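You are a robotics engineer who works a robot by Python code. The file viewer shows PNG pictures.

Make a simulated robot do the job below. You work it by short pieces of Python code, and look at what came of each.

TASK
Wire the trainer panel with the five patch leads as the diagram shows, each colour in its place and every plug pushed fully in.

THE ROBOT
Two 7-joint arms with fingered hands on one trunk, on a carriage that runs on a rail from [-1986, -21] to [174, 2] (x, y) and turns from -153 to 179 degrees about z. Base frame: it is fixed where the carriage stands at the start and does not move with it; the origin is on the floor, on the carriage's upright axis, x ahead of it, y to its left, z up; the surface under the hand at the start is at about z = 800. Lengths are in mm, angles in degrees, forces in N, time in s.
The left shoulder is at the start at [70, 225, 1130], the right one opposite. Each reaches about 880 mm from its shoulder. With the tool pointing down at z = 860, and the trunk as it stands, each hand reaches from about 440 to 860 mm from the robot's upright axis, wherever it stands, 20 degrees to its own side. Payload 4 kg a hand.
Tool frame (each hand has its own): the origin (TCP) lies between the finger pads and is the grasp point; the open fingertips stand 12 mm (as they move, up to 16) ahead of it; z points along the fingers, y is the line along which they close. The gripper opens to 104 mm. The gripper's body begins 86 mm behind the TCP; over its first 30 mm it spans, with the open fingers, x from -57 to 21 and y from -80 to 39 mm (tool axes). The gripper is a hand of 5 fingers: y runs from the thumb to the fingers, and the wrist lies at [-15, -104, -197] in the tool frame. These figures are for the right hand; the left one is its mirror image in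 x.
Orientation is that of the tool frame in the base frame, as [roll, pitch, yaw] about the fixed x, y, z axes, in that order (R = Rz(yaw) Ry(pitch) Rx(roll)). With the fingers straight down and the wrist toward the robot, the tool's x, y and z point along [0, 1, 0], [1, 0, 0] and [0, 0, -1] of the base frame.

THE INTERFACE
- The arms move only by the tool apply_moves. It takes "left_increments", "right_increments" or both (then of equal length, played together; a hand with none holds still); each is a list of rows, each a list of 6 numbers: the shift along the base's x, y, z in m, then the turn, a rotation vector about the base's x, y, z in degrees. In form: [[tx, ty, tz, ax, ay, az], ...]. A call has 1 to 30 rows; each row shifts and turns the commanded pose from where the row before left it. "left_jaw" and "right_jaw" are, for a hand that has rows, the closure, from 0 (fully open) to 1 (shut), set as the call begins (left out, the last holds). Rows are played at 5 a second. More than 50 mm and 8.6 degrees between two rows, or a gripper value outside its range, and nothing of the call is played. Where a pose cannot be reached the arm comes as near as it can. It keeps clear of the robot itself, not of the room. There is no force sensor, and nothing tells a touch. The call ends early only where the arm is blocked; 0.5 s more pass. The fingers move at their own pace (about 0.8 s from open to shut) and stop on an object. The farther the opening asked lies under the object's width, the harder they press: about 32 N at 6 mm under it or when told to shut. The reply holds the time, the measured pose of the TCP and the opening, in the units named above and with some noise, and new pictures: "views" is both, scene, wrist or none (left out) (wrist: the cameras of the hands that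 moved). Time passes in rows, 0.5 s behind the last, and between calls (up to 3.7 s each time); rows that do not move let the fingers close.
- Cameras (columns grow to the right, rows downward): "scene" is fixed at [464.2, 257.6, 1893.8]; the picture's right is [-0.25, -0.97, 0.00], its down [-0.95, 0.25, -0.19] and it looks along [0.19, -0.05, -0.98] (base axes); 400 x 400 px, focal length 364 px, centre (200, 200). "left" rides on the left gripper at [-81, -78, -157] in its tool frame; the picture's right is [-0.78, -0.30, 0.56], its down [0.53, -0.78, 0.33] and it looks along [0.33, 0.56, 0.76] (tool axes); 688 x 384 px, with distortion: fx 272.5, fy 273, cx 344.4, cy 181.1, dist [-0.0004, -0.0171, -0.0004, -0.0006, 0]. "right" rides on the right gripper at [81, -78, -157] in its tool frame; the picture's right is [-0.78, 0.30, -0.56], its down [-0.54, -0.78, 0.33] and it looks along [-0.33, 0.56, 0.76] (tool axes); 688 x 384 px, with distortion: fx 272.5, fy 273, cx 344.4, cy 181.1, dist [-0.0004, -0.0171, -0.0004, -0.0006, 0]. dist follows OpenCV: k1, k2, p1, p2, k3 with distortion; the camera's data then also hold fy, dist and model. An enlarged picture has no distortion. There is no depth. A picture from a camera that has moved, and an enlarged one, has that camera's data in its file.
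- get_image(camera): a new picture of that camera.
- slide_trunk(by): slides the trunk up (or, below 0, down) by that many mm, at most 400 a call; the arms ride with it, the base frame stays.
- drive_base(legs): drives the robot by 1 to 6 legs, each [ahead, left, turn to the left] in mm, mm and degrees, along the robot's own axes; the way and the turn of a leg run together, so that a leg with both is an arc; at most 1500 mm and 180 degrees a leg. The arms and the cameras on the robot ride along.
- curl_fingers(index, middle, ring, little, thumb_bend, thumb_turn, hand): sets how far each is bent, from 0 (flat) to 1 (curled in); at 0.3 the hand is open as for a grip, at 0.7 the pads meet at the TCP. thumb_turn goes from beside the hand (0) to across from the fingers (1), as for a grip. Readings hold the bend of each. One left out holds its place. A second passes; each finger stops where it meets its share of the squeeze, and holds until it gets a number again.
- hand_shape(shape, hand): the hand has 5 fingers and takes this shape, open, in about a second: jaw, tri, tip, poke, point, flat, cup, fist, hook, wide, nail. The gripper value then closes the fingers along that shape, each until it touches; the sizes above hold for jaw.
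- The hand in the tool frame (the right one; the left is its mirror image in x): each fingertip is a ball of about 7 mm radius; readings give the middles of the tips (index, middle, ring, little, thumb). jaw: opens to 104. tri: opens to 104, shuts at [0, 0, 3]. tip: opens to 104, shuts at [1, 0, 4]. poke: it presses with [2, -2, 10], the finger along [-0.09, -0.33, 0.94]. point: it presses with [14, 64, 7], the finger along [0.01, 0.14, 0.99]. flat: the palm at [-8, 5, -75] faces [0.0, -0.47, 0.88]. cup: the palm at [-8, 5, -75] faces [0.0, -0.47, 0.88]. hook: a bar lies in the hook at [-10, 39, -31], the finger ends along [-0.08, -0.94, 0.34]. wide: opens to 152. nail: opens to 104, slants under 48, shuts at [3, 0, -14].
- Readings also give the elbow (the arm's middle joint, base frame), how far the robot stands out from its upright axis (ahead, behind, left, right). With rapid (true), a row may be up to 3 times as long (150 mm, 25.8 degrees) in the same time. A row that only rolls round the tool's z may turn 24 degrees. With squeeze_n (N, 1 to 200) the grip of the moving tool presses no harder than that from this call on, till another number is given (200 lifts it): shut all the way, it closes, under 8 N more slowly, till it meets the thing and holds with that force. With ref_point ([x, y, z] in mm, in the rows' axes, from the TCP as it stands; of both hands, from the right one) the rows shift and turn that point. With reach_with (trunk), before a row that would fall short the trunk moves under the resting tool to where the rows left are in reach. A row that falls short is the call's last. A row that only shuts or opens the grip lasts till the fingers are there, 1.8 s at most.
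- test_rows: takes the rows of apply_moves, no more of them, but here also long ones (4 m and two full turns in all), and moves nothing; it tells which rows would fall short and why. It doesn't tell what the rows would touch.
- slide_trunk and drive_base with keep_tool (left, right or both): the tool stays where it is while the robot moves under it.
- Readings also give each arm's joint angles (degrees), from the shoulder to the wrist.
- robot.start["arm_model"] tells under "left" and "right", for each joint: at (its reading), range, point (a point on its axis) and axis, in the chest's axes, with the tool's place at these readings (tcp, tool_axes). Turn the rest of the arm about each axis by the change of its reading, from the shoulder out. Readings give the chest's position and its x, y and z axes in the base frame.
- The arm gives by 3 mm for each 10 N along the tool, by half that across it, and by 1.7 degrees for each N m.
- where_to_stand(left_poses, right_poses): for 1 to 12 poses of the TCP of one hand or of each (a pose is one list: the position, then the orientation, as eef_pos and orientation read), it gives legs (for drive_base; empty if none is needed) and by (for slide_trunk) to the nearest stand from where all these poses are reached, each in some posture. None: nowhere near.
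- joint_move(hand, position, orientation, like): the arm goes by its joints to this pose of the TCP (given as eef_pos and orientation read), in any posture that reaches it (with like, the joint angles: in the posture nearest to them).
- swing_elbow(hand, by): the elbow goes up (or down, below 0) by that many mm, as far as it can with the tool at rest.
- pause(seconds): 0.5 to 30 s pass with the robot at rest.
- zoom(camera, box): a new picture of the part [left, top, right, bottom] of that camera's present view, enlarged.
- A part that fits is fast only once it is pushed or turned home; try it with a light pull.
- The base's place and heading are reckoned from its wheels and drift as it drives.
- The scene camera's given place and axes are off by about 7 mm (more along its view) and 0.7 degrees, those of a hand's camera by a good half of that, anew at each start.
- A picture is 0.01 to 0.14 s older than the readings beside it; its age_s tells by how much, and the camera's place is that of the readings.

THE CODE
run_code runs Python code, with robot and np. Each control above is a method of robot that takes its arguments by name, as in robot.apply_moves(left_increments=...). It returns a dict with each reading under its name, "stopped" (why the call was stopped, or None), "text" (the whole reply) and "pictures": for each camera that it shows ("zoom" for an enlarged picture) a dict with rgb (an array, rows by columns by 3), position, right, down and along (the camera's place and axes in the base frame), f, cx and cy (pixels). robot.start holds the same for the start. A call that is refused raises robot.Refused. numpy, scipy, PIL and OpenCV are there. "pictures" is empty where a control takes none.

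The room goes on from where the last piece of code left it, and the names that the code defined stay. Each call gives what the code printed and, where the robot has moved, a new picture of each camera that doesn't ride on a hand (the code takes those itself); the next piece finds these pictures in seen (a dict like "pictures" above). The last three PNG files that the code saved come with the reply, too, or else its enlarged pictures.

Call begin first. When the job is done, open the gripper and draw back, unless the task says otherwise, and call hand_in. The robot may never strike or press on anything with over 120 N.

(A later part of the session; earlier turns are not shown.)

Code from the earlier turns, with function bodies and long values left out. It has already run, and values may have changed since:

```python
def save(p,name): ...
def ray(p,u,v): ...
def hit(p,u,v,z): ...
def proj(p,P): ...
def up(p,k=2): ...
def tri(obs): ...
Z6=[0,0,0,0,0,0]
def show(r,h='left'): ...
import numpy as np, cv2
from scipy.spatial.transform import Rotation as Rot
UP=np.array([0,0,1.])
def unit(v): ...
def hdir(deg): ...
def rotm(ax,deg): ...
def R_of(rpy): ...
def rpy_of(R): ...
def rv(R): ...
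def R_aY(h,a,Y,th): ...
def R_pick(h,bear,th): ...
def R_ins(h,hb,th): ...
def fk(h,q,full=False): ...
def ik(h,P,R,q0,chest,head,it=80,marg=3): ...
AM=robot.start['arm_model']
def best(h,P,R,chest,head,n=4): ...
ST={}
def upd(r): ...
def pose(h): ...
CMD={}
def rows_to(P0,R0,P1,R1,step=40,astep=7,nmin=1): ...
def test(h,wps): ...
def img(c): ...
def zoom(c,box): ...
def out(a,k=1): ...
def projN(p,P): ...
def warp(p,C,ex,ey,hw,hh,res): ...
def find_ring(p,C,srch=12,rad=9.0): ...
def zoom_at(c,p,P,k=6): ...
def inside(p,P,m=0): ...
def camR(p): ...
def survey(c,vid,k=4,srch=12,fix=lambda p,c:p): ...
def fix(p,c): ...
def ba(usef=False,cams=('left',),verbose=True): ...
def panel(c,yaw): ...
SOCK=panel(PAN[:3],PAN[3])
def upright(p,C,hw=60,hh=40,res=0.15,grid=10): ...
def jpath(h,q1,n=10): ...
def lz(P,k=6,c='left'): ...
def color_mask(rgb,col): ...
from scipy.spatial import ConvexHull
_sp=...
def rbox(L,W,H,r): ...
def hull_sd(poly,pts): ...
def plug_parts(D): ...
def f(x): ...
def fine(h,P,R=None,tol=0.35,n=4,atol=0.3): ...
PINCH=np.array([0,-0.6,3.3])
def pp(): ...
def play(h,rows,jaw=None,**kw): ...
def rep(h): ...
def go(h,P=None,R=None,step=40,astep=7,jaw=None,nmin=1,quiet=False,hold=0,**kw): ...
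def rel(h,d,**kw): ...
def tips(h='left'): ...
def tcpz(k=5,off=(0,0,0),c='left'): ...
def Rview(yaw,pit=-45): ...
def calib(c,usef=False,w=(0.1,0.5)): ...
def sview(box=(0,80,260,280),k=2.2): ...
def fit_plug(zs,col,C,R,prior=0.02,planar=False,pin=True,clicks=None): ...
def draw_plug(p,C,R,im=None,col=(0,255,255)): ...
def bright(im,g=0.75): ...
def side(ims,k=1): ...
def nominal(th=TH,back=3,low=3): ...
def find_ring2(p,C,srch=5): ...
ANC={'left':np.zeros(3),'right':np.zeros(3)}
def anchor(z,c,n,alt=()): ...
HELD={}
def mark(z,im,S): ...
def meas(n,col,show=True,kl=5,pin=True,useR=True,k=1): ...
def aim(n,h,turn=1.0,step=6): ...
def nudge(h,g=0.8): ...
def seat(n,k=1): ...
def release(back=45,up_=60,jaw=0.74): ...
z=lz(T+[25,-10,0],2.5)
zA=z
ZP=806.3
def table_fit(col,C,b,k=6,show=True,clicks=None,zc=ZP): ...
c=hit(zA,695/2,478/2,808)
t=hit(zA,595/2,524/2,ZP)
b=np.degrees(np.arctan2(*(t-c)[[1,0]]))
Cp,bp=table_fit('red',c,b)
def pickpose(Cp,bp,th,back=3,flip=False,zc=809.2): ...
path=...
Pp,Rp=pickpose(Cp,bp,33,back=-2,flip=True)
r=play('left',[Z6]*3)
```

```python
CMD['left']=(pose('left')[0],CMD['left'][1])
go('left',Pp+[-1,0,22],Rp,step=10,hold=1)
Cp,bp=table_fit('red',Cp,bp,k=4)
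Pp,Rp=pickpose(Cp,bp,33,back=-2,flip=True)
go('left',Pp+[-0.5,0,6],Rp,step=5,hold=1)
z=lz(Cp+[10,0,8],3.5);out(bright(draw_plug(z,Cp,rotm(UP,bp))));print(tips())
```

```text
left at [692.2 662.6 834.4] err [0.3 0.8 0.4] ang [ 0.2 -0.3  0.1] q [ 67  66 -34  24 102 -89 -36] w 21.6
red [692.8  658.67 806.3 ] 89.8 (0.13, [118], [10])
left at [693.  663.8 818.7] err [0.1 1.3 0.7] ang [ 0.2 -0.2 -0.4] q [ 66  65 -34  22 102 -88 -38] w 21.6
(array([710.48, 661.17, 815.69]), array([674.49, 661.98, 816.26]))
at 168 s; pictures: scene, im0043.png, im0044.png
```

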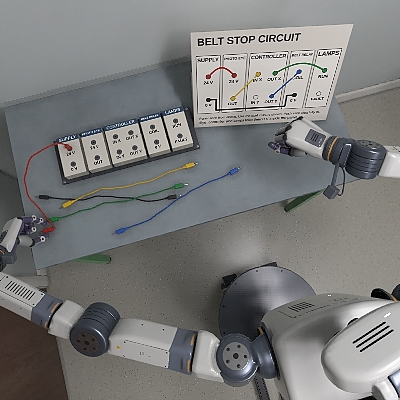

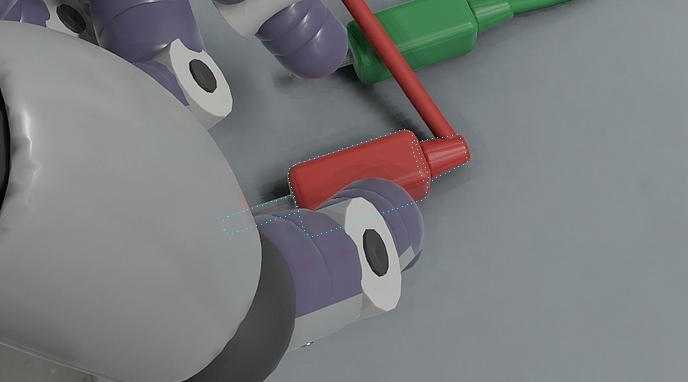

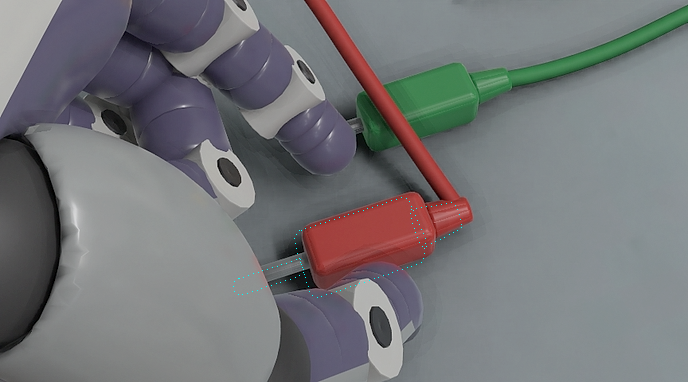

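```python
go('left',Pp+[-0.5,-2,0],Rp,step=3,hold=1);print(tips())
def grip(sq=14):
    play('left',[Z6]*2,jaw=0.83,squeeze_n=6);play('left',[Z6],jaw=1.0,squeeze_n=6);play('left',[Z6]*2)
    print('closed',ST['left_width'],tips())
    rel('left',[0,0,9],step=3,quiet=True);play('left',[Z6]*2,jaw=1.0,squeeze_n=sq)
grip()
rel('left',[-4,0,25],step=8);print(ST['left_fingertips'])
z=tcpz(4);out(bright(z['rgb']))
```

```text
left at [693.4 660.6 812.9] err [0.5 0.1 0.9] ang [ 0.2 -0.3 -0.2] q [ 65  65 -33  23 103 -88 -38] w 21.5
(array([710.89, 658.02, 809.92]), array([674.9 , 658.73, 810.43]))
closed 9.1 (array([704.69, 657.44, 809.63]), array([680.2 , 659.12, 809.99]))
left at [688.6 660.8 844.9] err [-0.3  0.3 -1.1] ang [ 0.2 -0.3 -0.2] q [ 67  67 -33  27 102 -90 -33] w 9.1
[[-1.6, 9.6, 4.7], [7.7, -1.9, -59.2], [25.1, -4.8, -65.1], [37.4, -4.7, -70.1], [-0.5, -11.5, 3.1]]
at 175 s; pictures: scene, im0045.png
```

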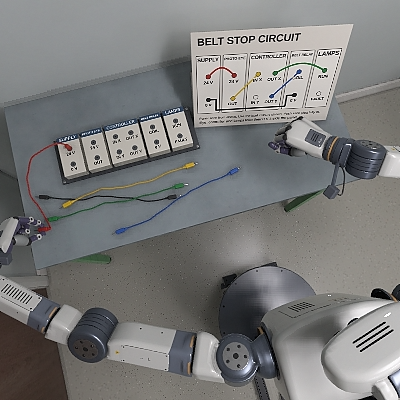

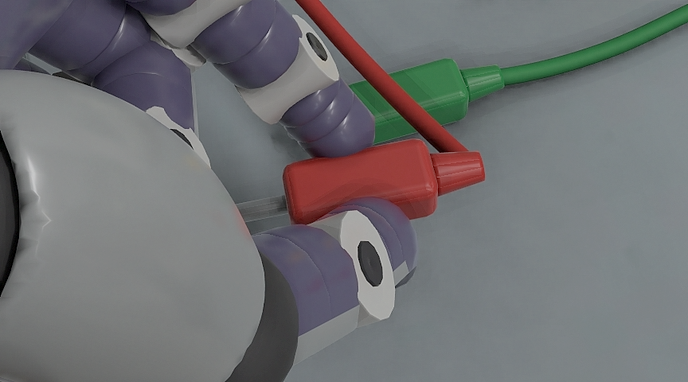

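```python
path=[((690,600,875),R_pick('left',-60,33)),((695,530,875),R_pick('left',-10,33)),((695,470,875),R_pick('left',35,33)),((695,440,860),R_pick('left',70,33))]
print(test('left',path+[((695,440,812),R_pick('left',70,33))]))
for P,R in path[:2]: go('left',P,R,step=20,astep=6)
print(ST['left_elbow']);out(img('left'))
```

```text
every row is in reach
left fingertips at the last pose, as now bent (base frame): [[688.0, 447.0, 811.0], [684.0, 403.0, 858.0], [681.0, 385.0, 855.0], [677.0, 373.0, 852.0], [708.0, 438.0, 811.0]]
left at [690.8 601.5 874.1] err [ 0.8  1.5 -0.9] ang [0.2 0.  0.2] q [ 24 102 -34  84 124 -37  16] w 7.7
left at [696.2 532.3 874.8] err [ 1.2  2.3 -0.2] ang [0.3 0.2 0.3] q [ 26  90 -24 116  45 -77 122] w 8.2
[261.6, 566.2, 1016.6]
at 179 s; pictures: scene, im0046.png
```

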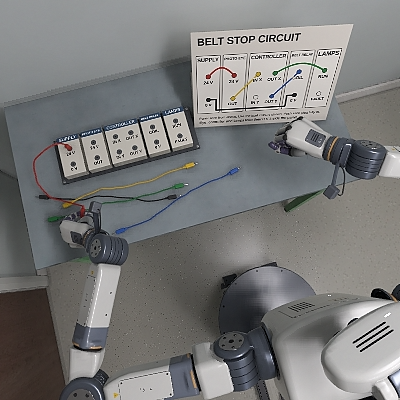

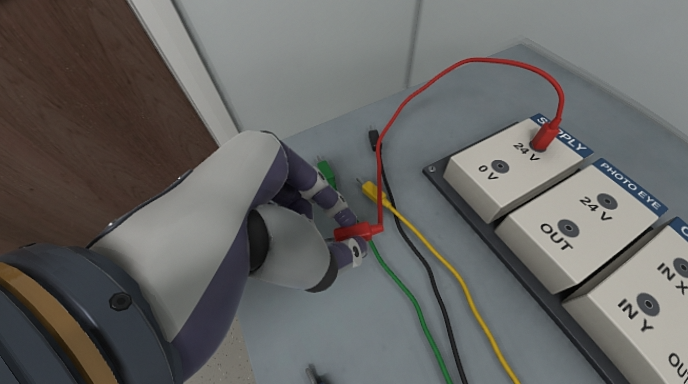

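```python
print(test('left',path[2:]+[((695,440,812),R_pick('left',70,33))]))
go('left',*path[2],step=20,astep=5);print(ST['left_elbow'])
```

```text
left hand would fall short: row 2, 3 (row 2: joint 6, 7 at its end (1 is at the shoulder); short by 35.0 mm and 35.0 degrees; another posture of the arm reaches the last pose; with reach_with the robot looks for a place from which the rows are in reach)
left fingertips at the last pose, as now bent (base frame): [[686.0, 444.0, 809.0], [683.0, 401.0, 857.0], [679.0, 383.0, 854.0], [675.0, 371.0, 851.0], [706.0, 435.0, 810.0]]
left at [696.3 472.2 875.1] err [1.3 2.2 0.1] ang [-0.   0.3 -0.4] q [ 107   62 -108  107   59 -115  172] w 8.1
[413.9, 520.1, 1063.4]
at 182 s; pictures: scene
```

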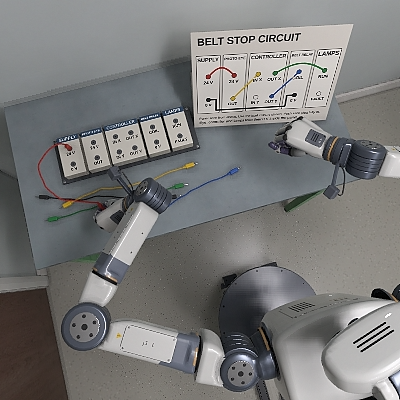

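```python
lib7=r'''
def ik_free(h,P,R,q0,chest,it=40):
    Pc=np.array(P)-chest;q=np.array(q0,float)
    for k in range(it):
        p,Rt,pts,axs=fk(h,q,True);e=np.r_[(Pc-p)/300,Rot.from_matrix(R@Rt.T).as_rotvec()]
        J=np.vstack([np.cross(axs,p-pts).T/300,axs.T])
        if np.linalg.norm(e)<1e-3: break
        dq=J.T@np.linalg.solve(J@J.T+1e-4*np.eye(6),e);dq*=min(1,0.4/abs(dq).max());q=q+np.degrees(dq)
    return q,np.linalg.norm(e)*300,J,pts+chest
def clear(pts):
    m=1e9
    for a,b in ((pts[1],pts[3]),(pts[3],pts[4]),(pts[4],pts[5])):
        for t in np.linspace(0,1,12):
            p=a+(b-a)*t;m=min(m,np.hypot(max(0,595-p[0]),max(0,p[2]-800)))
    return m
def selfm(h,P,R,q0,chest,n=40,st=6,every=3):
    rg=np.array(AM[h]['range']);o=[]
    for sg in (1,-1):
        q,e,J,pts=ik_free(h,P,R,q0,chest);prev=None;l=[]
        for i in range(n):
            if e>2: break
            l.append((q.copy(),pts))
            nv=np.linalg.svd(J)[2][-1]
            nv=nv*sg if prev is None else nv*np.sign(nv@prev)
            prev=nv;q,e,J,pts=ik_free(h,P,R,q+nv*st,chest)
        o=l[::-1] if sg==1 else o+l[1:]
    for q,pts in o[::every]:
        print('  ',q.round().astype(int),'marg',int(np.minimum(q-rg[:,0],rg[:,1]-q).min()),'elbow',pts[3].round(),'clr',int(clear(pts)))
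'''
open('lib7.py','w').write(lib7);exec(lib7)
ch=np.array(ST['chest position']);q0=ST['left_joint angles']
print('now');selfm('left',*CMD['left'],q0,ch,n=50,st=7,every=4)
for P in [(695,470,812),(695,430,812),(695,390,812)]:
    s=''
    for b in (-150,-140,-130,-120):
        bb=best('left',P,R_pick('left',b,43),ch,0,2);s+=' %d:%s'%(b,'--' if bb[0] else (int(-bb[1]),bb[2].round().astype(int).tolist()))
    print(P,s)
```

```text
now
   [  99  -39 -261  108  240  -41   81] marg -113 elbow [ 517.   28. 1060.] clr 232
   [ 111  -36 -246  108  224  -33   91] marg -98 elbow [ 513.   41. 1113.] clr 232
   [ 120  -32 -234  108  206  -28  105] marg -87 elbow [ 507.   60. 1155.] clr 232
   [ 126  -27 -225  108  187  -26  121] marg -78 elbow [ 501.   83. 1188.] clr 232
   [ 131  -22 -218  108  167  -26  138] marg -70 elbow [ 494.  110. 1216.] clr 232
   [ 136  -16 -210  108  147  -30  154] marg -63 elbow [ 486.  144. 1242.] clr 232
   [ 140   -7 -202  108  128  -37  168] marg -54 elbow [ 474.  193. 1266.] clr 232
   [ 144    5 -191  108  112  -48  178] marg -44 elbow [ 459.  262. 1279.] clr 232
   [ 145   20 -180  108   98  -63  183] marg -32 elbow [ 442.  342. 1269.] clr 232
   [ 143   35 -167  108   87  -79  184] marg -19 elbow [ 427.  418. 1232.] clr 232
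   [ 137   48 -151  108   77  -94  182] marg -9 elbow [ 417.  473. 1176.] clr 232
   [ 125   57 -133  108   68 -106  178] marg -6 elbow [ 413.  505. 1120.] clr 232
   [ 111   62 -113  108   61 -114  174] marg -1 elbow [ 411.  519. 1072.] clr 232
   [  95   64  -93  108   53 -121  169] marg -5 elbow [ 412.  523. 1030.] clr 231
   [  79   63  -73  108   45 -126  163] marg -11 elbow [414. 521. 990.] clr 216
   [  64   59  -55  108   34 -132  155] marg -16 elbow [417. 512. 947.] clr 193
   [  53   53  -38  108   20 -136  144] marg -20 elbow [423. 493. 902.] clr 165
   [  46   45  -25  108    3 -138  129] marg -22 elbow [431. 464. 859.] clr 137
   [  41   36  -14  108  -15 -137  114] marg -21 elbow [441. 424. 821.] clr 111
   [  39   26   -5  108  -33 -132  100] marg -16 elbow [453. 372. 791.] clr 90
   [  39   13    5  108  -50 -123   87] marg -8 elbow [468. 305. 773.] clr 73
   [  42   -1   16  108  -64 -110   78] marg 4 elbow [485. 226. 777.] clr 66
   [ 48 -15  29 108 -76 -95  72] marg 8 elbow [500. 149. 807.] clr 73
   [ 57 -27  44 108 -87 -80  70] marg -3 elbow [512.  88. 860.] clr 99
   [ 69 -35  61 108 -96 -66  71] marg -11 elbow [518.  48. 923.] clr 144
(695, 470, 812)  -150:-- -140:-- -130:(10, [62, 58, -43, 42, -63, 104, 141]) -120:(19, [49, 61, -29, 53, -65, 96, 151])
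(695, 430, 812)  -150:-- -140:(9, [66, 55, -52, 44, -58, 106, 138]) -130:(17, [56, 60, -41, 54, -60, 98, 148]) -120:(22, [41, 60, -21, 64, 113, -92, -22])
(695, 390, 812)  -150:(7, [70, 52, -61, 47, -55, 107, 135]) -140:(15, [61, 57, -50, 55, -57, 100, 144]) -130:(19, [47, 57, -29, 64, 115, -96, -25]) -120:(27, [37, 60, -19, 72, 113, -88, -16])
at 182 s; pictures: none, as the robot has not moved
```

```python
def selfbest(h,P,R,q0,chest,n=22,st=7):
    rg=np.array(AM[h]['range']);bb=(-999,None)
    for sg in (1,-1):
        q,e,J,pts=ik_free(h,P,R,q0,chest);prev=None
        for i in range(n):
            if e>2: break
            m=np.minimum(q-rg[:,0],rg[:,1]-q).min()
            if m>bb[0]: bb=(m,q.copy(),pts)
            nv=np.linalg.svd(J)[2][-1];nv=nv*sg if prev is None else nv*np.sign(nv@prev)
            prev=nv;q,e,J,pts=ik_free(h,P,R,q+nv*st,chest)
    return bb
for cz in (1016,1130):
  for th in (33,15,0,-15):
    s=''
    for b in (35,50,65):
        bb=selfbest('left',(695,430,830),R_pick('left',b,th),q0,np.array([175,2,cz]));s+=' | %d: %d %s'%(b,bb[0],bb[1].round().astype(int))
    print(cz,th,s)
```

```text
1016 33  | 35: -6 [  89   59  -94  109   54 -121  178] | 50: -15 [  84   53  -87  100   58 -129  188] | 65: -23 [  77   48  -75   89   57 -138  195]
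1016 15  | 35: 3 [ 110   54 -117   98   77 -111  168] | 50: -5 [ 126   39 -148   90  103  -96  177] | 65: -10 [ 126   32 -155   81  117  -95  182]
1016 0  | 35: 10 [ 121   46 -136   86   97 -103  154] | 50: 8 [ 118   44 -134   79  104 -107  163] | 65: 1 [ 119   40 -142   72  117 -105  171]
1016 -15  | 35: 6 [ 117   41 -138   72  107 -108  138] | 50: 5 [ 116   39 -141   65  117 -110  146] | 65: 3 [ 115   39 -143   60  126 -111  155]
1130 33  | 35: -3 [  56   55  -70  104   33 -119  174] | 50: -11 [  57   49  -68   95   38 -126  184] | 65: -18 [  55   43  -61   84   38 -133  190]
1130 15  | 35: 3 [  77   55  -91   95   59 -112  168] | 50: -5 [  72   51  -83   87   62 -118  177] | 65: -12 [  65   47  -70   78   61 -126  185]
1130 0  | 35: 14 [  98   49 -120   83   84 -101  158] | 50: 6 [ 105   42 -137   76  103  -95  165] | 65: 0 [ 107   38 -144   69  117  -93  171]
1130 -15  | 35: 14 [ 100   42 -130   69  100 -101  141] | 50: 12 [ 100   40 -133   62  110 -102  148] | 65: 12 [  99   40 -135   56  120 -103  156]
at 182 s; pictures: none, as the robot has not moved
```

```python
path=[((695,445,875),R_pick('left',35,2)),((695,420,865),R_pick('left',57,0)),((695,420,835),R_pick('left',57,0))]
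print(test('left',path+[((695,420,813),R_pick('left',57,0))]))
for P,R in path: go('left',P,R,step=15,astep=4)
p=img('left');out(p,1.5)
```

```text
every row is in reach
left fingertips at the last pose, as now bent (base frame): [[687.0, 425.0, 809.0], [692.0, 409.0, 872.0], [685.0, 394.0, 879.0], [679.0, 383.0, 884.0], [705.0, 412.0, 810.0]]
left at [697.5 443.8 875.8] err [ 2.5 -1.2  0.8] ang [0.  0.1 0.1] q [ 115   52 -119   86   87 -116  151] w 8.1
left at [697.2 419.4 863.8] err [ 2.2 -0.6 -1.2] ang [0.2 0.2 0.1] q [ 115   45 -125   75  105 -116  169] w 8.1
left at [696.6 419.7 834.1] err [ 1.6 -0.3 -0.9] ang [0.2 0.2 0.1] q [ 113   45 -126   76  105 -112  170] w 8.1
at 186 s; pictures: scene, im0047.png
```

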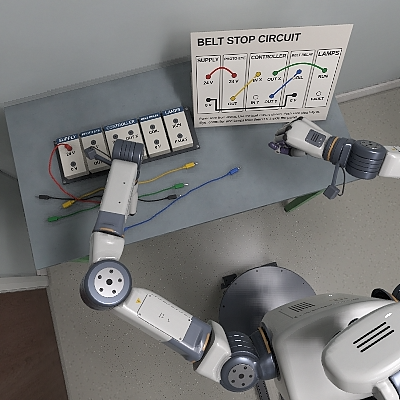

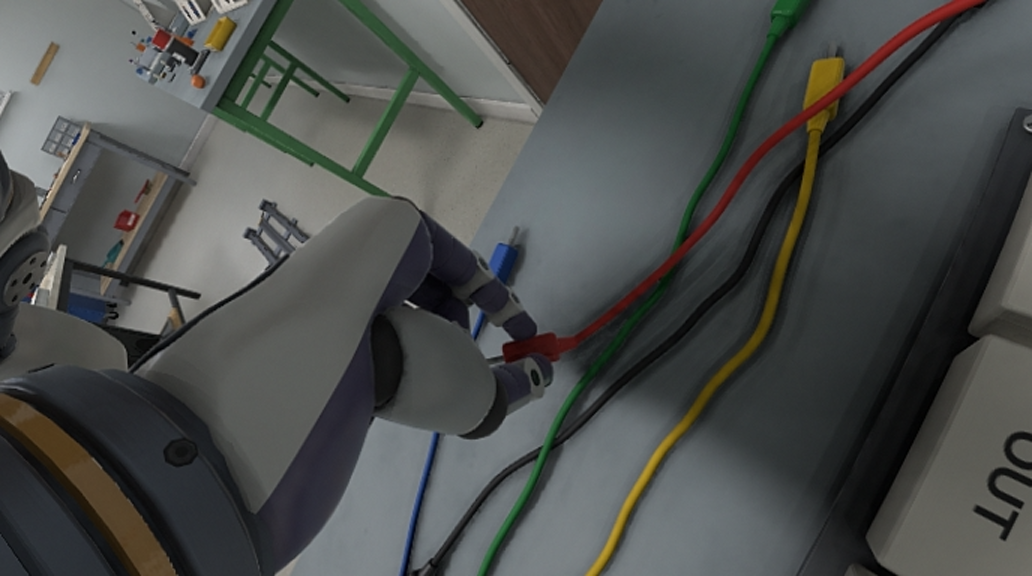

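```python
go('left',(686,423,828),step=5,jaw=1.0,squeeze_n=3,hold=2)
go('left',(686,423,814.5),step=2,hold=2);print(tips())
z=tcpz(4);out(bright(z['rgb']))
play('left',[Z6]*4,jaw=0.76,squeeze_n=10)
rel('left',[-3,-5,25],step=6);rel('left',[-5,-10,60],step=20)
p=img('left');out(p,1.5)
```

```text
left at [686.2 423.  829. ] err [0.2 0.  1. ] ang [ 0.2  0.3 -0. ] q [ 113   46 -127   78  104 -111  171] w 8.6
left at [687.5 422.6 813.7] err [ 1.5 -0.4 -0.8] ang [0.2 0.2 0.1] q [ 111   46 -127   78  104 -110  171] w 8.4
(array([678.48, 429.87, 809.56]), array([697.72, 417.07, 810.24]))
left at [683.8 417.8 839.2] err [ 0.8 -0.2 -0.3] ang [0.2 0.1 0.1] q [ 114   47 -126   79  104 -113  172] w 24.3
left at [678.8 408.4 900.6] err [0.8 0.4 1.1] ang [0.2 0.1 0.1] q [ 124   44 -133   80  111 -115  170] w 24.3
at 194 s; pictures: scene, im0048.png, im0049.png
```

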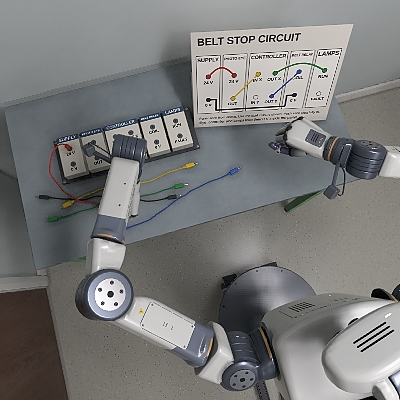

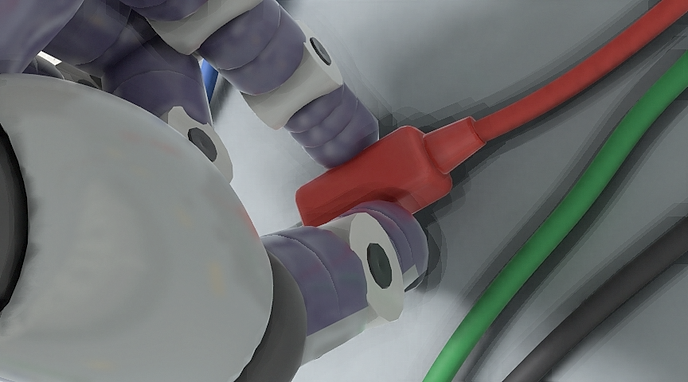

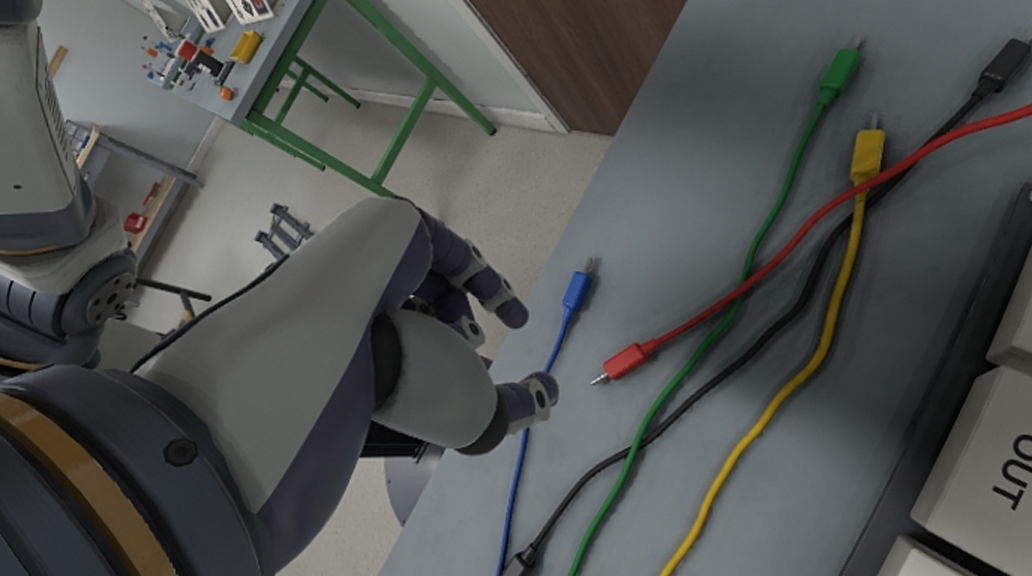

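```python
p=fix(p,'left');c=hit(p,625/1.5,360/1.5,808);print(c)
path=[((690,420,930),R_pick('left',0,10)),((690,420,930),R_pick('left',-60,15)),((690,430,900),R_pick('left',-123,35))]
Pp,Rp=pickpose(c,-123,42)
print(test('left',path+[(Pp,Rp)]))
for P,R in path: go('left',P,R)
Cp,bp=table_fit('red',c,-123);print(ST['left_elbow'])
```

```text
[688.36 425.64 808.  ]
every row is in reach
left fingertips at the last pose, as now bent (base frame): [[706.0, 416.0, 808.0], [710.0, 464.0, 840.0], [717.0, 480.0, 836.0], [723.0, 491.0, 833.0], [674.0, 438.0, 808.0]]
left at [690.5 419.  930.9] err [ 0.5 -1.   0.9] ang [ 0.3 -0.  -0.1] q [ 138   57 -134  108   79 -100  132] w 24.3
left at [691.8 419.4 931.2] err [ 1.8 -0.6  1.2] ang [ 0.2 -0.1  0.2] q [ 134   84 -118  114   74  -72   67] w 24.3
left at [691.1 429.4 901.4] err [ 1.1 -0.6  1.4] ang [ 0.1 -0.2 -0.1] q [ 112   73 -114   70  145  -78  -31] w 24.3
<string>:49: RuntimeWarning: Mean of empty slice.
numpy/_core/_methods.py:144: RuntimeWarning: invalid value encountered in scalar divide
  ret = ret.dtype.type(ret / rcount)
red [684.31 424.66 806.3 ] -111.9 (nan, [0], [9])
[351.1, 546.8, 1057.5]
at 201 s; pictures: scene, im0050.png
```

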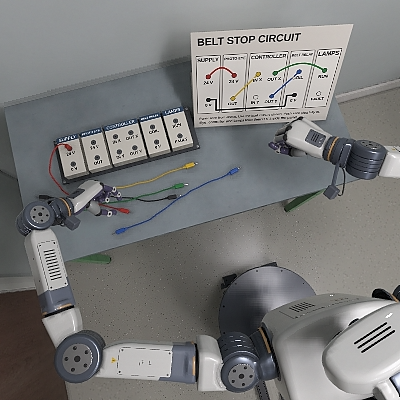

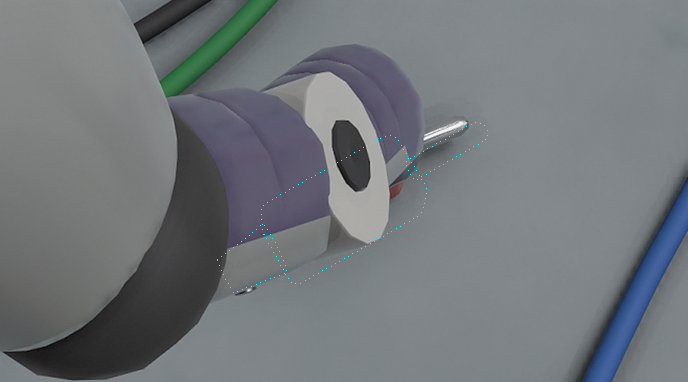

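```python
VIEW=unit([81,78,157])
def hover(col,Cp,bp,th,d=45,back=3,show=True,**kw):
    Pp,Rp=pickpose(Cp,bp,th,back);go('left',Pp-d*(Rp@VIEW),Rp,step=20,hold=2,**kw)
    return table_fit(col,Cp,bp,5,show)
upd(robot.swing_elbow(hand='left',by=-60));print(ST['left_elbow'],ST['left_joint angles'])
Cp,bp=hover('red',c,-123,42,50,jaw=0.73)
print(ST['left_elbow'])
```

```text
[356.9, 545.6, 1003.4] [77.8, 73.3, -66.5, 70.4, 129.6, -84.9, -23.3]
left at [682.3 449.2 856.6] err [ 1.2 -1.2  0.7] ang [ 0.2 -0.1  0. ] q [ 71  72 -67  62 136 -88 -30] w 27.5
red [689.83 422.96 806.3 ] -118.8 (0.16, [198], [14])
[363.1, 542.8, 986.5]
at 204 s; pictures: scene, im0051.png
```

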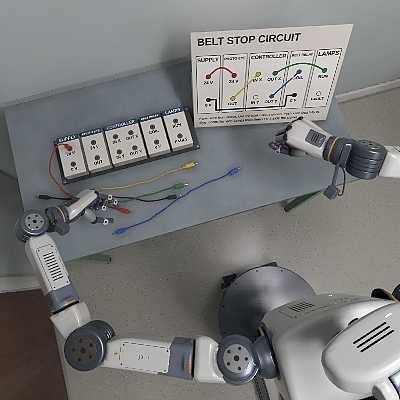

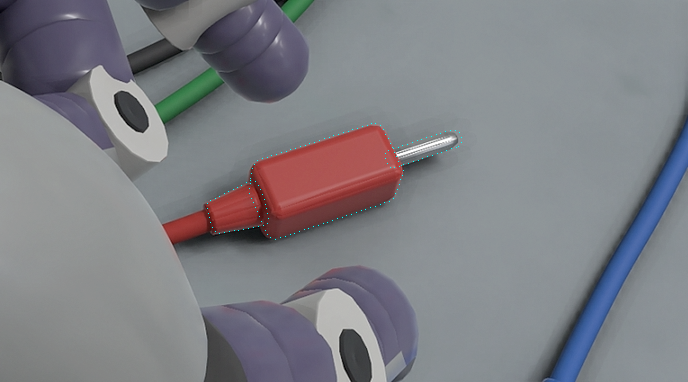

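```python
def descend(col,Cp,bp,th,back=3.5,show=True):
    Pp,Rp=pickpose(Cp,bp,th,back);go('left',Pp+[0,0,16],Rp,step=10,hold=1,quiet=True)
    go('left',Pp+[0,0,6],Rp,step=5,hold=2,quiet=True)
    Cp,bp=table_fit(col,Cp,bp,5,show)
    Pp,Rp=pickpose(Cp,bp,th,back);e=(pose('left')[0]-CMD['left'][0])*[0.7,0.7,0]
    go('left',Pp-e,Rp,step=3,hold=2);print(tips(),ST['left_fingertips'][3])
    return Cp,bp
TH=42
Cp,bp=descend('red',Cp,bp,TH)
```

```text
red [689.89 423.47 806.3 ] -118.8 (0.19, [245], [15])
left at [693.7 429.3 813. ] err [ 1.1 -0.5  1.3] ang [ 0.1 -0.  -0.3] q [ 65  72 -67  66 137 -78 -30] w 27.6
(array([710.52, 417.37, 809.9 ]), array([673.79, 437.75, 811.03])) [35.6, -7.8, -61.4]
at 207 s; pictures: scene, im0052.png
```

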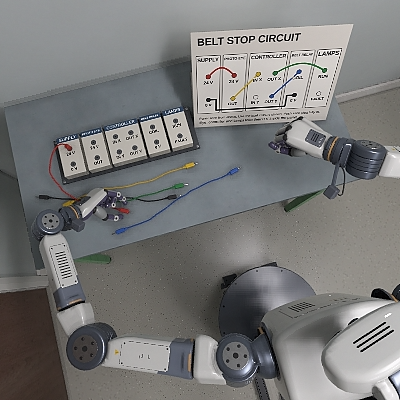

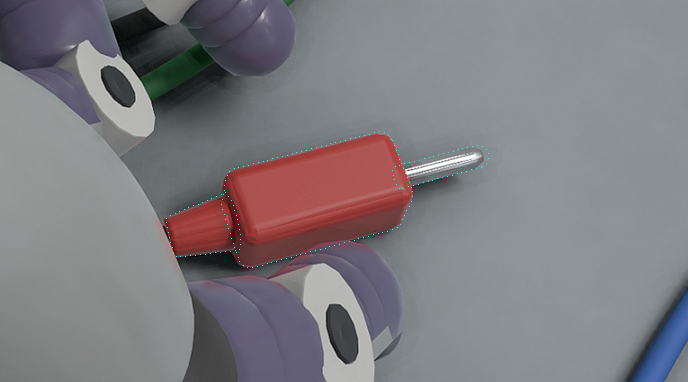

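```python
rel('left',[0,0,-1],step=2,hold=1);print(tips())
grip(16)
rel('left',[0,0,30],step=8,hold=1);print(ST['left_fingertips'])
def held_init(col,th,show=True,k=5):
    c0,r0=nominal(th);z=tcpz(k,c0);P,R=pose('left')
    c,r,q=fit_plug([z],col,P+R@c0,R@r0,prior=0.05)
    HELD['c']=R.T@(c-P);HELD['r']=R.T@r;a=HELD['r'][:,0]
    print('held',HELD['c'],'theta',round(np.degrees(np.arctan2(a[2],-a[0])),1),'side',round(np.degrees(a[1]),1),q)
    if show: out(bright(draw_plug(z,c,r)))
held_init('red',TH)
```

```text
left at [693.7 429.5 812.6] err [ 1.1 -0.3  1.9] ang [ 0.2  0.1 -0.1] q [ 65  72 -67  66 137 -78 -30] w 27.7
(array([710.55, 417.63, 809.45]), array([673.41, 437.25, 811.08]))
closed 12.1 (array([701.13, 421.12, 809.18]), array([680.14, 432.94, 809.61]))
left at [692.7 429.4 850.3] err [ 0.1 -0.4  0.6] ang [ 0.2 -0.  -0.2] q [ 68  73 -65  68 135 -81 -25] w 11.2
[[-2.2, 10.3, 3.7], [7.8, -1.9, -59.0], [25.4, -4.0, -65.6], [37.1, -5.4, -69.4], [-1.8, -11.8, 1.7]]
held [-1.92  2.78 10.11] theta 44.9 side -1.2 (0.16, [178], [17])
at 214 s; pictures: scene, im0053.png
```

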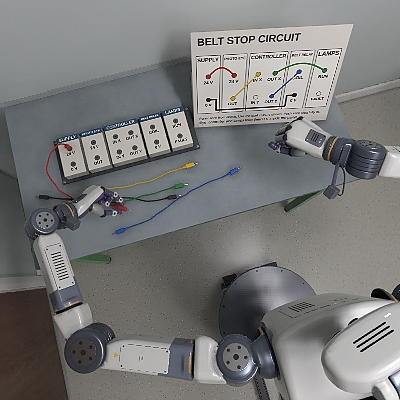

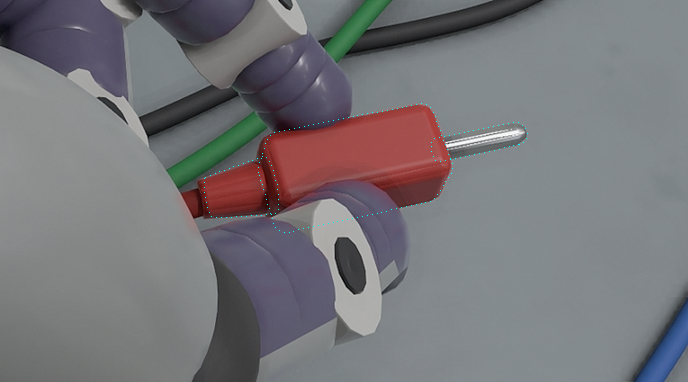

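```python
S=SOCK['P24']
path=[((760,430,910),R_pick('left',-119,10)),((840,440,930),R_ins('left',58,65)),(S+[-8,-8,70],R_ins('left',55,44))]
print(test('left',path+[(S+[0,0,15],R_ins('left',55,40))]))
for P,R in path: go('left',P,R,step=20,astep=6)
RV=((775,110,935),Rview(50,-40));print(test('right',[RV]))
go('right',*RV,hold=2);print(ST['right_elbow'],ST['left_elbow'])
meas('P24','red',kl=4)
out(img('right'))
```

```text
every row is in reach
left fingertips at the last pose, as now bent (base frame): [[921.0, 457.0, 852.0], [887.0, 430.0, 900.0], [889.0, 436.0, 918.0], [889.0, 440.0, 930.0], [903.0, 469.0, 853.0]]
left at [760.1 429.3 910.4] err [ 0.1 -0.7  0.4] ang [ 0.2 -0.3  0. ] q [ 83  69 -65  77 104 -75 -19] w 10.1
left at [840.  439.4 929.9] err [-0.  -0.6 -0.1] ang [-0.   0.   0.1] q [ 87  62 -69  83  73 -66 -20] w 10.1
left at [902.8 452.6 911.9] err [-0.5 -1.   0.1] ang [-0.1 -0.1  0.1] q [ 86  58 -76  80  53 -52 -20] w 10.0
every row is in reach
right fingertips at the last pose, as now bent (base frame): [[743.0, 82.0, 975.0], [755.0, 72.0, 974.0], [762.0, 58.0, 977.0], [770.0, 48.0, 980.0], [760.0, 124.0, 961.0]]
right at [775.2 110.9 935.8] err [0.2 0.9 0.8] ang [ 0.2  0.2 -0.2] q [ 86  28 -85 103  31 -31  58] w 0.1
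[555.7, -360.4, 995.3] [441.2, 507.0, 1007.9]
 tip-S [-3.97 -7.92 32.36] tilt [-3.9 -6.7] c_tool [-2.2  2.9 12.1] (0.16, [131, 60], [16, 11]) P24 P24 [0.1 0.1 0.2] [ 1.5 -0.9  0.3] err [-0.7 -0.9 -0.2]
at 220 s; pictures: scene, im0054.png, im0055.png
```

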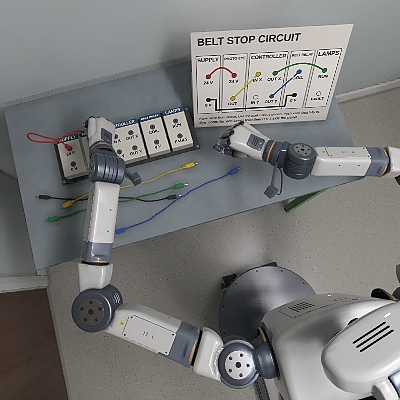

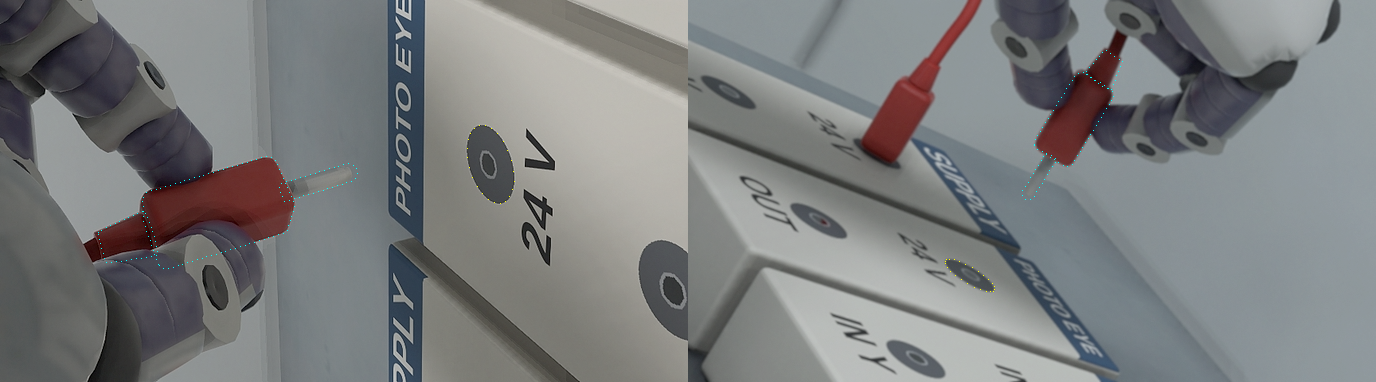

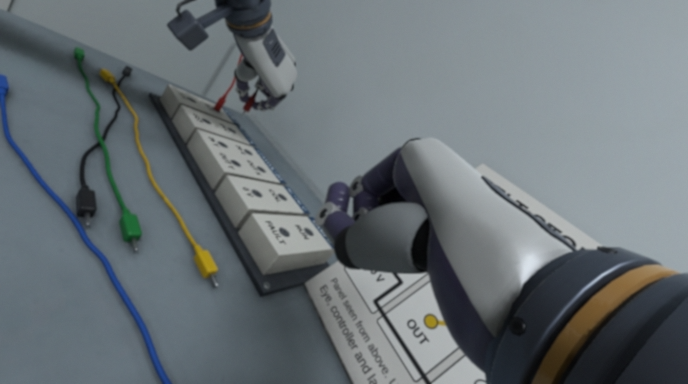

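```python
def center(n,col,turn=1.0):
    aim(n,12,turn);meas(n,col,False)
    if np.linalg.norm(HELD['ax'][:2])>0.035: aim(n,8,turn);meas(n,col,False)
    nudge(3.0,0.9);meas(n,col,False,kl=6)
    for i in range(4):
        if np.linalg.norm(HELD['tip'][:2])<0.8: break
        nudge(3.0,0.7);meas(n,col,False,kl=6)
    return np.linalg.norm(HELD['tip'][:2])<1.1
def enter(n,col):
    t=HELD['tip'];rel('left',[-0.6*t[0],-0.6*t[1],-4.5-t[2]],step=2,hold=2,quiet=True);meas(n,col,kl=6,pin=False)
ok=center('P24','red');print(ok)
if ok: enter('P24','red')
rep('left')
```

```text
tip-S [ 0.18 -0.66 11.92] tilt [1.  0.7] c_tool [-1.1  1.1 11. ] (0.17, [163, 57], [27, 27]) P24 P24 [ 0.1 -0.7 -0.8] [ 1.4 -0.8  0.4] err [ 1.4 -1.2 -0.6]
 tip-S [-1.7   0.93  2.98] tilt [-1.3  0.8] c_tool [-0.6  1.4 10.7] (0.16, [197, 59], [24, 21]) P24 P24 [-0.  -0.4 -0.7] [ 1.5 -0.9  0.4] err [ 0.6 -0.3 -1.3]
 tip-S [-0.53  0.49  2.98] tilt [-1.5  0.8] c_tool [-1.3  1.7 11.7] (0.16, [196, 53], [24, 25]) P24 P24 [ 0.  -0.2 -0.3] [ 1.5 -0.9  0.4] err [ 0.1 -0.4 -0.6]
True
 tip-S [ 0.33  0.1  -3.74] tilt [-1.2  1.8] c_tool [-0.1  1.9 10.9] (0.14, [198, 60], [0, 0]) P24 P24 [-0.5  0.  -1.4] [ 1.4 -0.9  0.4] err [ 0.9 -1.2 -0.1]
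left at [906.3 454.7 874. ] err [ 0.9 -1.2 -0.1] ang [-0.  -0.4  0. ] q [ 80  58 -78  84  39 -47 -12] w 10.5
at 225 s; pictures: scene, im0056.png
```

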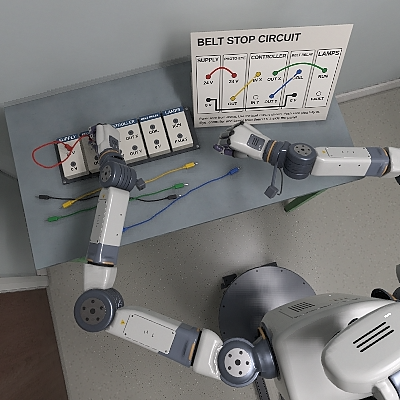

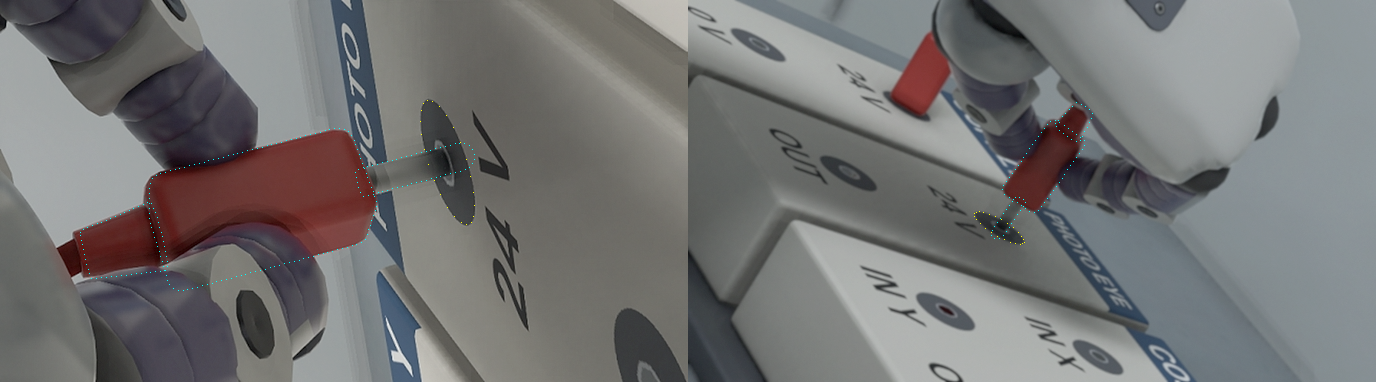

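```python
def push(n,col,lim=9.5,nmax=10,dz=3.0):
    play('left',[Z6]*2,jaw=1.0,squeeze_n=34)
    for i in range(nmax):
        ez=(pose('left')[0]-CMD['left'][0])[2]
        if ez>lim-0.7: print('force limit');break
        a=HELD['ax'];d=np.clip(a[:2]*12,-0.6,0.6)
        rel('left',[d[0],d[1],-min(dz,lim+0.5-ez)],step=1.5,hold=2,quiet=True);meas(n,col,False,kl=4.5,pin=False)
        if np.linalg.norm(HELD['ax'][:2])>0.12: print('leans');break
    rep('left');print(ST['left_fingertips'][0],ST['left_fingertips'][4]);seat(n)
push('P24','red')
```

```text
tip-S [ 0.17  0.01 -4.99] tilt [-1.9  2.5] c_tool [-1.5  3.5 11.3] (0.16, [138, 57], [0, 0]) P24 P24 [-0.2  0.7  0.6] [ 1.4 -0.8  0.4] err [-0.  -1.3  0.9]
 tip-S [-0.05  0.01 -5.33] tilt [-1.1  3.8] c_tool [-0.6  4.8  9.7] (0.17, [133, 60], [0, 0]) P24 P24 [-0.7  0.7 -0.8] [ 0.8 -1.  -1. ] err [-0.4 -1.1  3.3]
 tip-S [ 0.42  0.26 -8.23] tilt [-0.3  2.3] c_tool [ 1.2  3.5 10.9] (0.15, [132, 54], [0, 0]) P24 P24 [-0.1 -0.4 -1.1] [ 0.8 -1.  -1. ] err [-0.8 -2.   2.9]
 tip-S [ 0.29  0.21 -8.33] tilt [-0.6  2.4] c_tool [0.7 3.9 9.5] (0.16, [133, 56], [0, 0]) P24 P24 [-0.9  0.5 -2. ] [ 0.8 -1.  -1. ] err [ 0.6 -2.2  6.3]
 tip-S [ 0.57  0.49 -8.5 ] tilt [-0.1  3.1] c_tool [1.2 3.3 9.6] (0.16, [131, 57], [0, 0]) P24 P24 [-0.6 -0.1 -2. ] [ 0.6 -0.7 -0.9] err [ 0.6 -2.8  8.8]
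 tip-S [ 0.34  0.31 -8.73] tilt [-0.6  2.5] c_tool [2.  4.8 8.9] (0.15, [130, 57], [0, 0]) P24 P24 [-0.5 -0.1 -2. ] [ 0.6 -0.8 -0.9] err [-0.6 -2.3  8.7]
 tip-S [ 0.49  0.38 -9.15] tilt [-0.4  2.4] c_tool [0.3 5.4 9.5] (0.16, [133, 55], [0, 0]) P24 P24 [-0.5  0.8 -0.2] [ 0.6 -0.8 -0.9] err [-0.6 -2.7  9.5]
force limit
left at [903.6 456.8 866.1] err [-0.6 -2.7  9.5] ang [ 0.  -1.  -0.2] q [ 79  59 -78  84  37 -46 -10] w 7.5
[-0.8, 11.6, 3.4] [0.0, -9.3, 2.2]
at 234 s; pictures: scene, im0057.png
```

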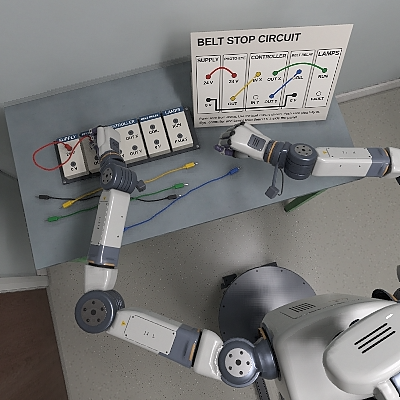

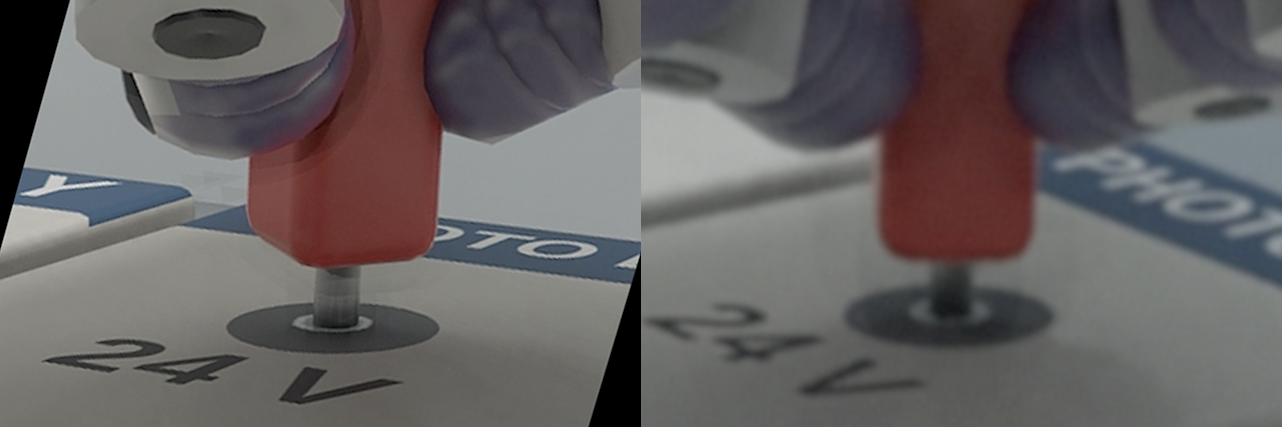

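```python
P,R=pose('left');go('left',P+[0.8,-1.0,0.5],step=2,hold=2)
play('left',[Z6]*4,jaw=0.78);play('left',[Z6]*2)
def draw_tips(z,im,off=np.zeros(3),sh=np.zeros(3)):
    P,R=pose('left');f=np.array(ST['left_fingertips'])
    for t,rad in((f[0],7),(f[4],7.5)):
        X=P+R@(t+off)+sh;uv=projN(z,X+_sp*rad)-0.5;h=uv[ConvexHull(uv).vertices]
        for x,y in np.round(h).astype(int):
            if 0<=y<im.shape[0] and 0<=x<im.shape[1]: im[y:y+2,x:x+2]=(0,255,0)
    return im
meas('P24','red',False,kl=4.5,pin=False)
zl,zr=HELD['zs']
side([draw_tips(z,bright(draw_plug(z,HELD['cw'],HELD['rw'])),sh=ANC['left']) for z in (zl,zr)]);print(ST['left_fingertips'])
```

```text
left at [905.4 455.9 868.6] err [1.  0.1 2. ] ang [ 0.1 -0.3  0.2] q [ 80  58 -78  84  38 -47 -11] w 7.5
 tip-S [ 0.7   0.5  -9.09] tilt [0.6 0.6] c_tool [ 0.7  2.9 10.1] (0.13, [225, 80], [0, 0]) P24 P24 [-0.4  0.4 -0.3] [ 1.  -1.1 -0.9] err [ 0.5  0.3 -0.2]
[[-0.3, 19.4, 3.4], [9.6, -4.6, -47.4], [24.2, -6.5, -56.9], [36.8, -8.2, -62.3], [-0.7, -18.8, 3.9]]
at 238 s; pictures: scene, im0058.png
```

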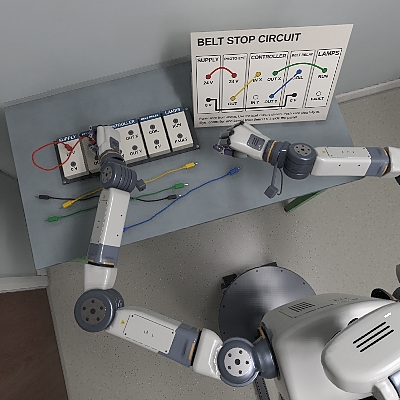

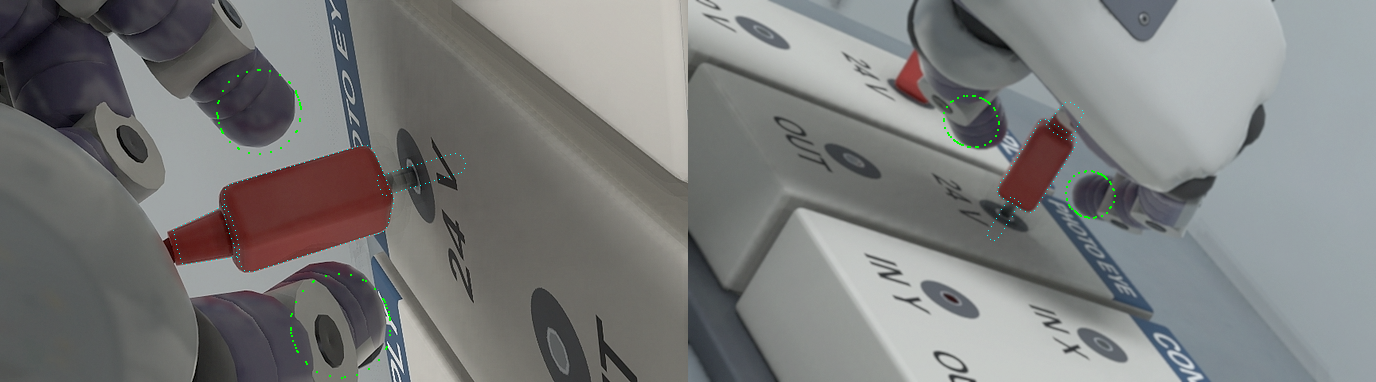

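```python
PINCH2=np.array([-0.6,1.0,3.4])
def recentre(n,col,above=4.0,g=1.0):
    P,R=pose('left');S=SOCK[n]
    tgt=np.array([S[0],S[1],HELD['cw'][2]+above]);d=tgt-(P+ANC['left']+R@PINCH2);print(' recentre by',d)
    rel('left',d*g,step=2,hold=2,quiet=True);P2,R2=pose('left');HELD['c']=R2.T@(HELD['cw']-ANC['left']-P2);HELD['r']=R2.T@HELD['rw']
    meas(n,col,False,kl=4.5,pin=False);return d
recentre('P24','red');d=recentre('P24','red',g=0.6)
play('left',[Z6]*2,jaw=0.85,squeeze_n=8);play('left',[Z6],jaw=1.0,squeeze_n=8);play('left',[Z6]*2);meas('P24','red',False,kl=4.5,pin=False)
def push(n,col,lim=9.5,nmax=10,dz=3.0,gain=6):
    play('left',[Z6]*2,jaw=1.0,squeeze_n=34)
    for i in range(nmax):
        ez=(pose('left')[0]-CMD['left'][0])[2]
        if ez>lim-0.7: print('force limit');break
        a=HELD['ax'];d=np.clip(a[:2]*gain,-0.4,0.4)
        rel('left',[d[0],d[1],-min(dz,lim+0.5-ez)],step=1.5,hold=2,quiet=True);meas(n,col,False,kl=4.5,pin=False)
        if np.linalg.norm(HELD['ax'][:2])>0.12: print('leans');break
        if HELD['tip'][2]<-13.8 and (pose('left')[0]-CMD['left'][0])[2]>6: print('home');break
    rep('left');print(ST['left_fingertips'][0],ST['left_fingertips'][4]);seat(n)
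push('P24','red')
```

```text
recentre by [4.62 3.71 1.05]
 tip-S [ 0.24  0.23 -9.12] tilt [-0.5 -0. ] c_tool [-2.   1.   6.3] (0.14, [240, 86], [0, 0]) P24 P24 [-0.8  0.3 -1.6] [ 1.1 -1.2 -1. ] err [ 0.5 -0.6 -0.1]
 recentre by [0.41 1.   1.19]
 tip-S [ 0.36  0.29 -9.15] tilt [-0.3  0. ] c_tool [-3.8  1.3  7.4] (0.14, [239, 87], [0, 0]) P24 P24 [-0.2  0.3 -0.1] [ 1.1 -1.1 -1. ] err [-0.4 -0.8 -0.3]
 tip-S [ 0.6   0.71 -9.04] tilt [-1.6  2. ] c_tool [-4.   2.4  7.5] (0.14, [186, 85], [0, 0]) P24 P24 [-0.3  0.4 -0.1] [ 1.1 -1.1 -1. ] err [-0.4 -0.8  0. ]
 tip-S [ 0.15  0.29 -9.15] tilt [-3.4  1.4] c_tool [-4.2  2.8  7.6] (0.15, [175, 76], [0, 0]) P24 P24 [-0.1  0.2  0.1] [ 1.1 -1.1 -1. ] err [-0.2 -0.7  3. ]
 tip-S [ 0.38  0.39 -9.24] tilt [-3.2  1.8] c_tool [-2.7  2.6  7.2] (0.14, [171, 70], [0, 0]) P24 P24 [-0.2 -0.2 -1. ] [-0.  -0.5 -1.4] err [ 0.2 -1.2  5.5]
 tip-S [ 0.44  0.44 -9.61] tilt [-2.4  1.9] c_tool [-1.7  2.2  6. ] (0.14, [172, 69], [0, 0]) P24 P24 [-0.4  0.4 -0.5] [-0.1 -0.5 -1.3] err [ 0.9 -1.9  6.1]
 tip-S [  0.16   0.31 -10.21] tilt [-2.4  1.7] c_tool [-1.   2.9  5.8] (0.15, [172, 75], [0, 0]) P24 P24 [-0.7  0.5 -1.2] [-0.1 -0.3 -0.9] err [ 0.4 -2.   8.5]
 tip-S [  0.25   0.32 -10.95] tilt [-2.   1.4] c_tool [-2.9  1.6  6.2] (0.15, [172, 73], [0, 0]) P24 P24 [ 0.  -0.   0.1] [-0.1 -0.3 -1. ] err [ 1.4 -1.5  9.8]
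force limit
left at [909.3 459.5 864.7] err [ 1.4 -1.5  9.8] ang [ 0.1 -1.3 -0.1] q [ 78  58 -78  83  37 -45 -11] w 7.4
[-0.6, 9.2, 3.2] [0.5, -10.1, 2.3]
at 249 s; pictures: scene, im0059.png
```

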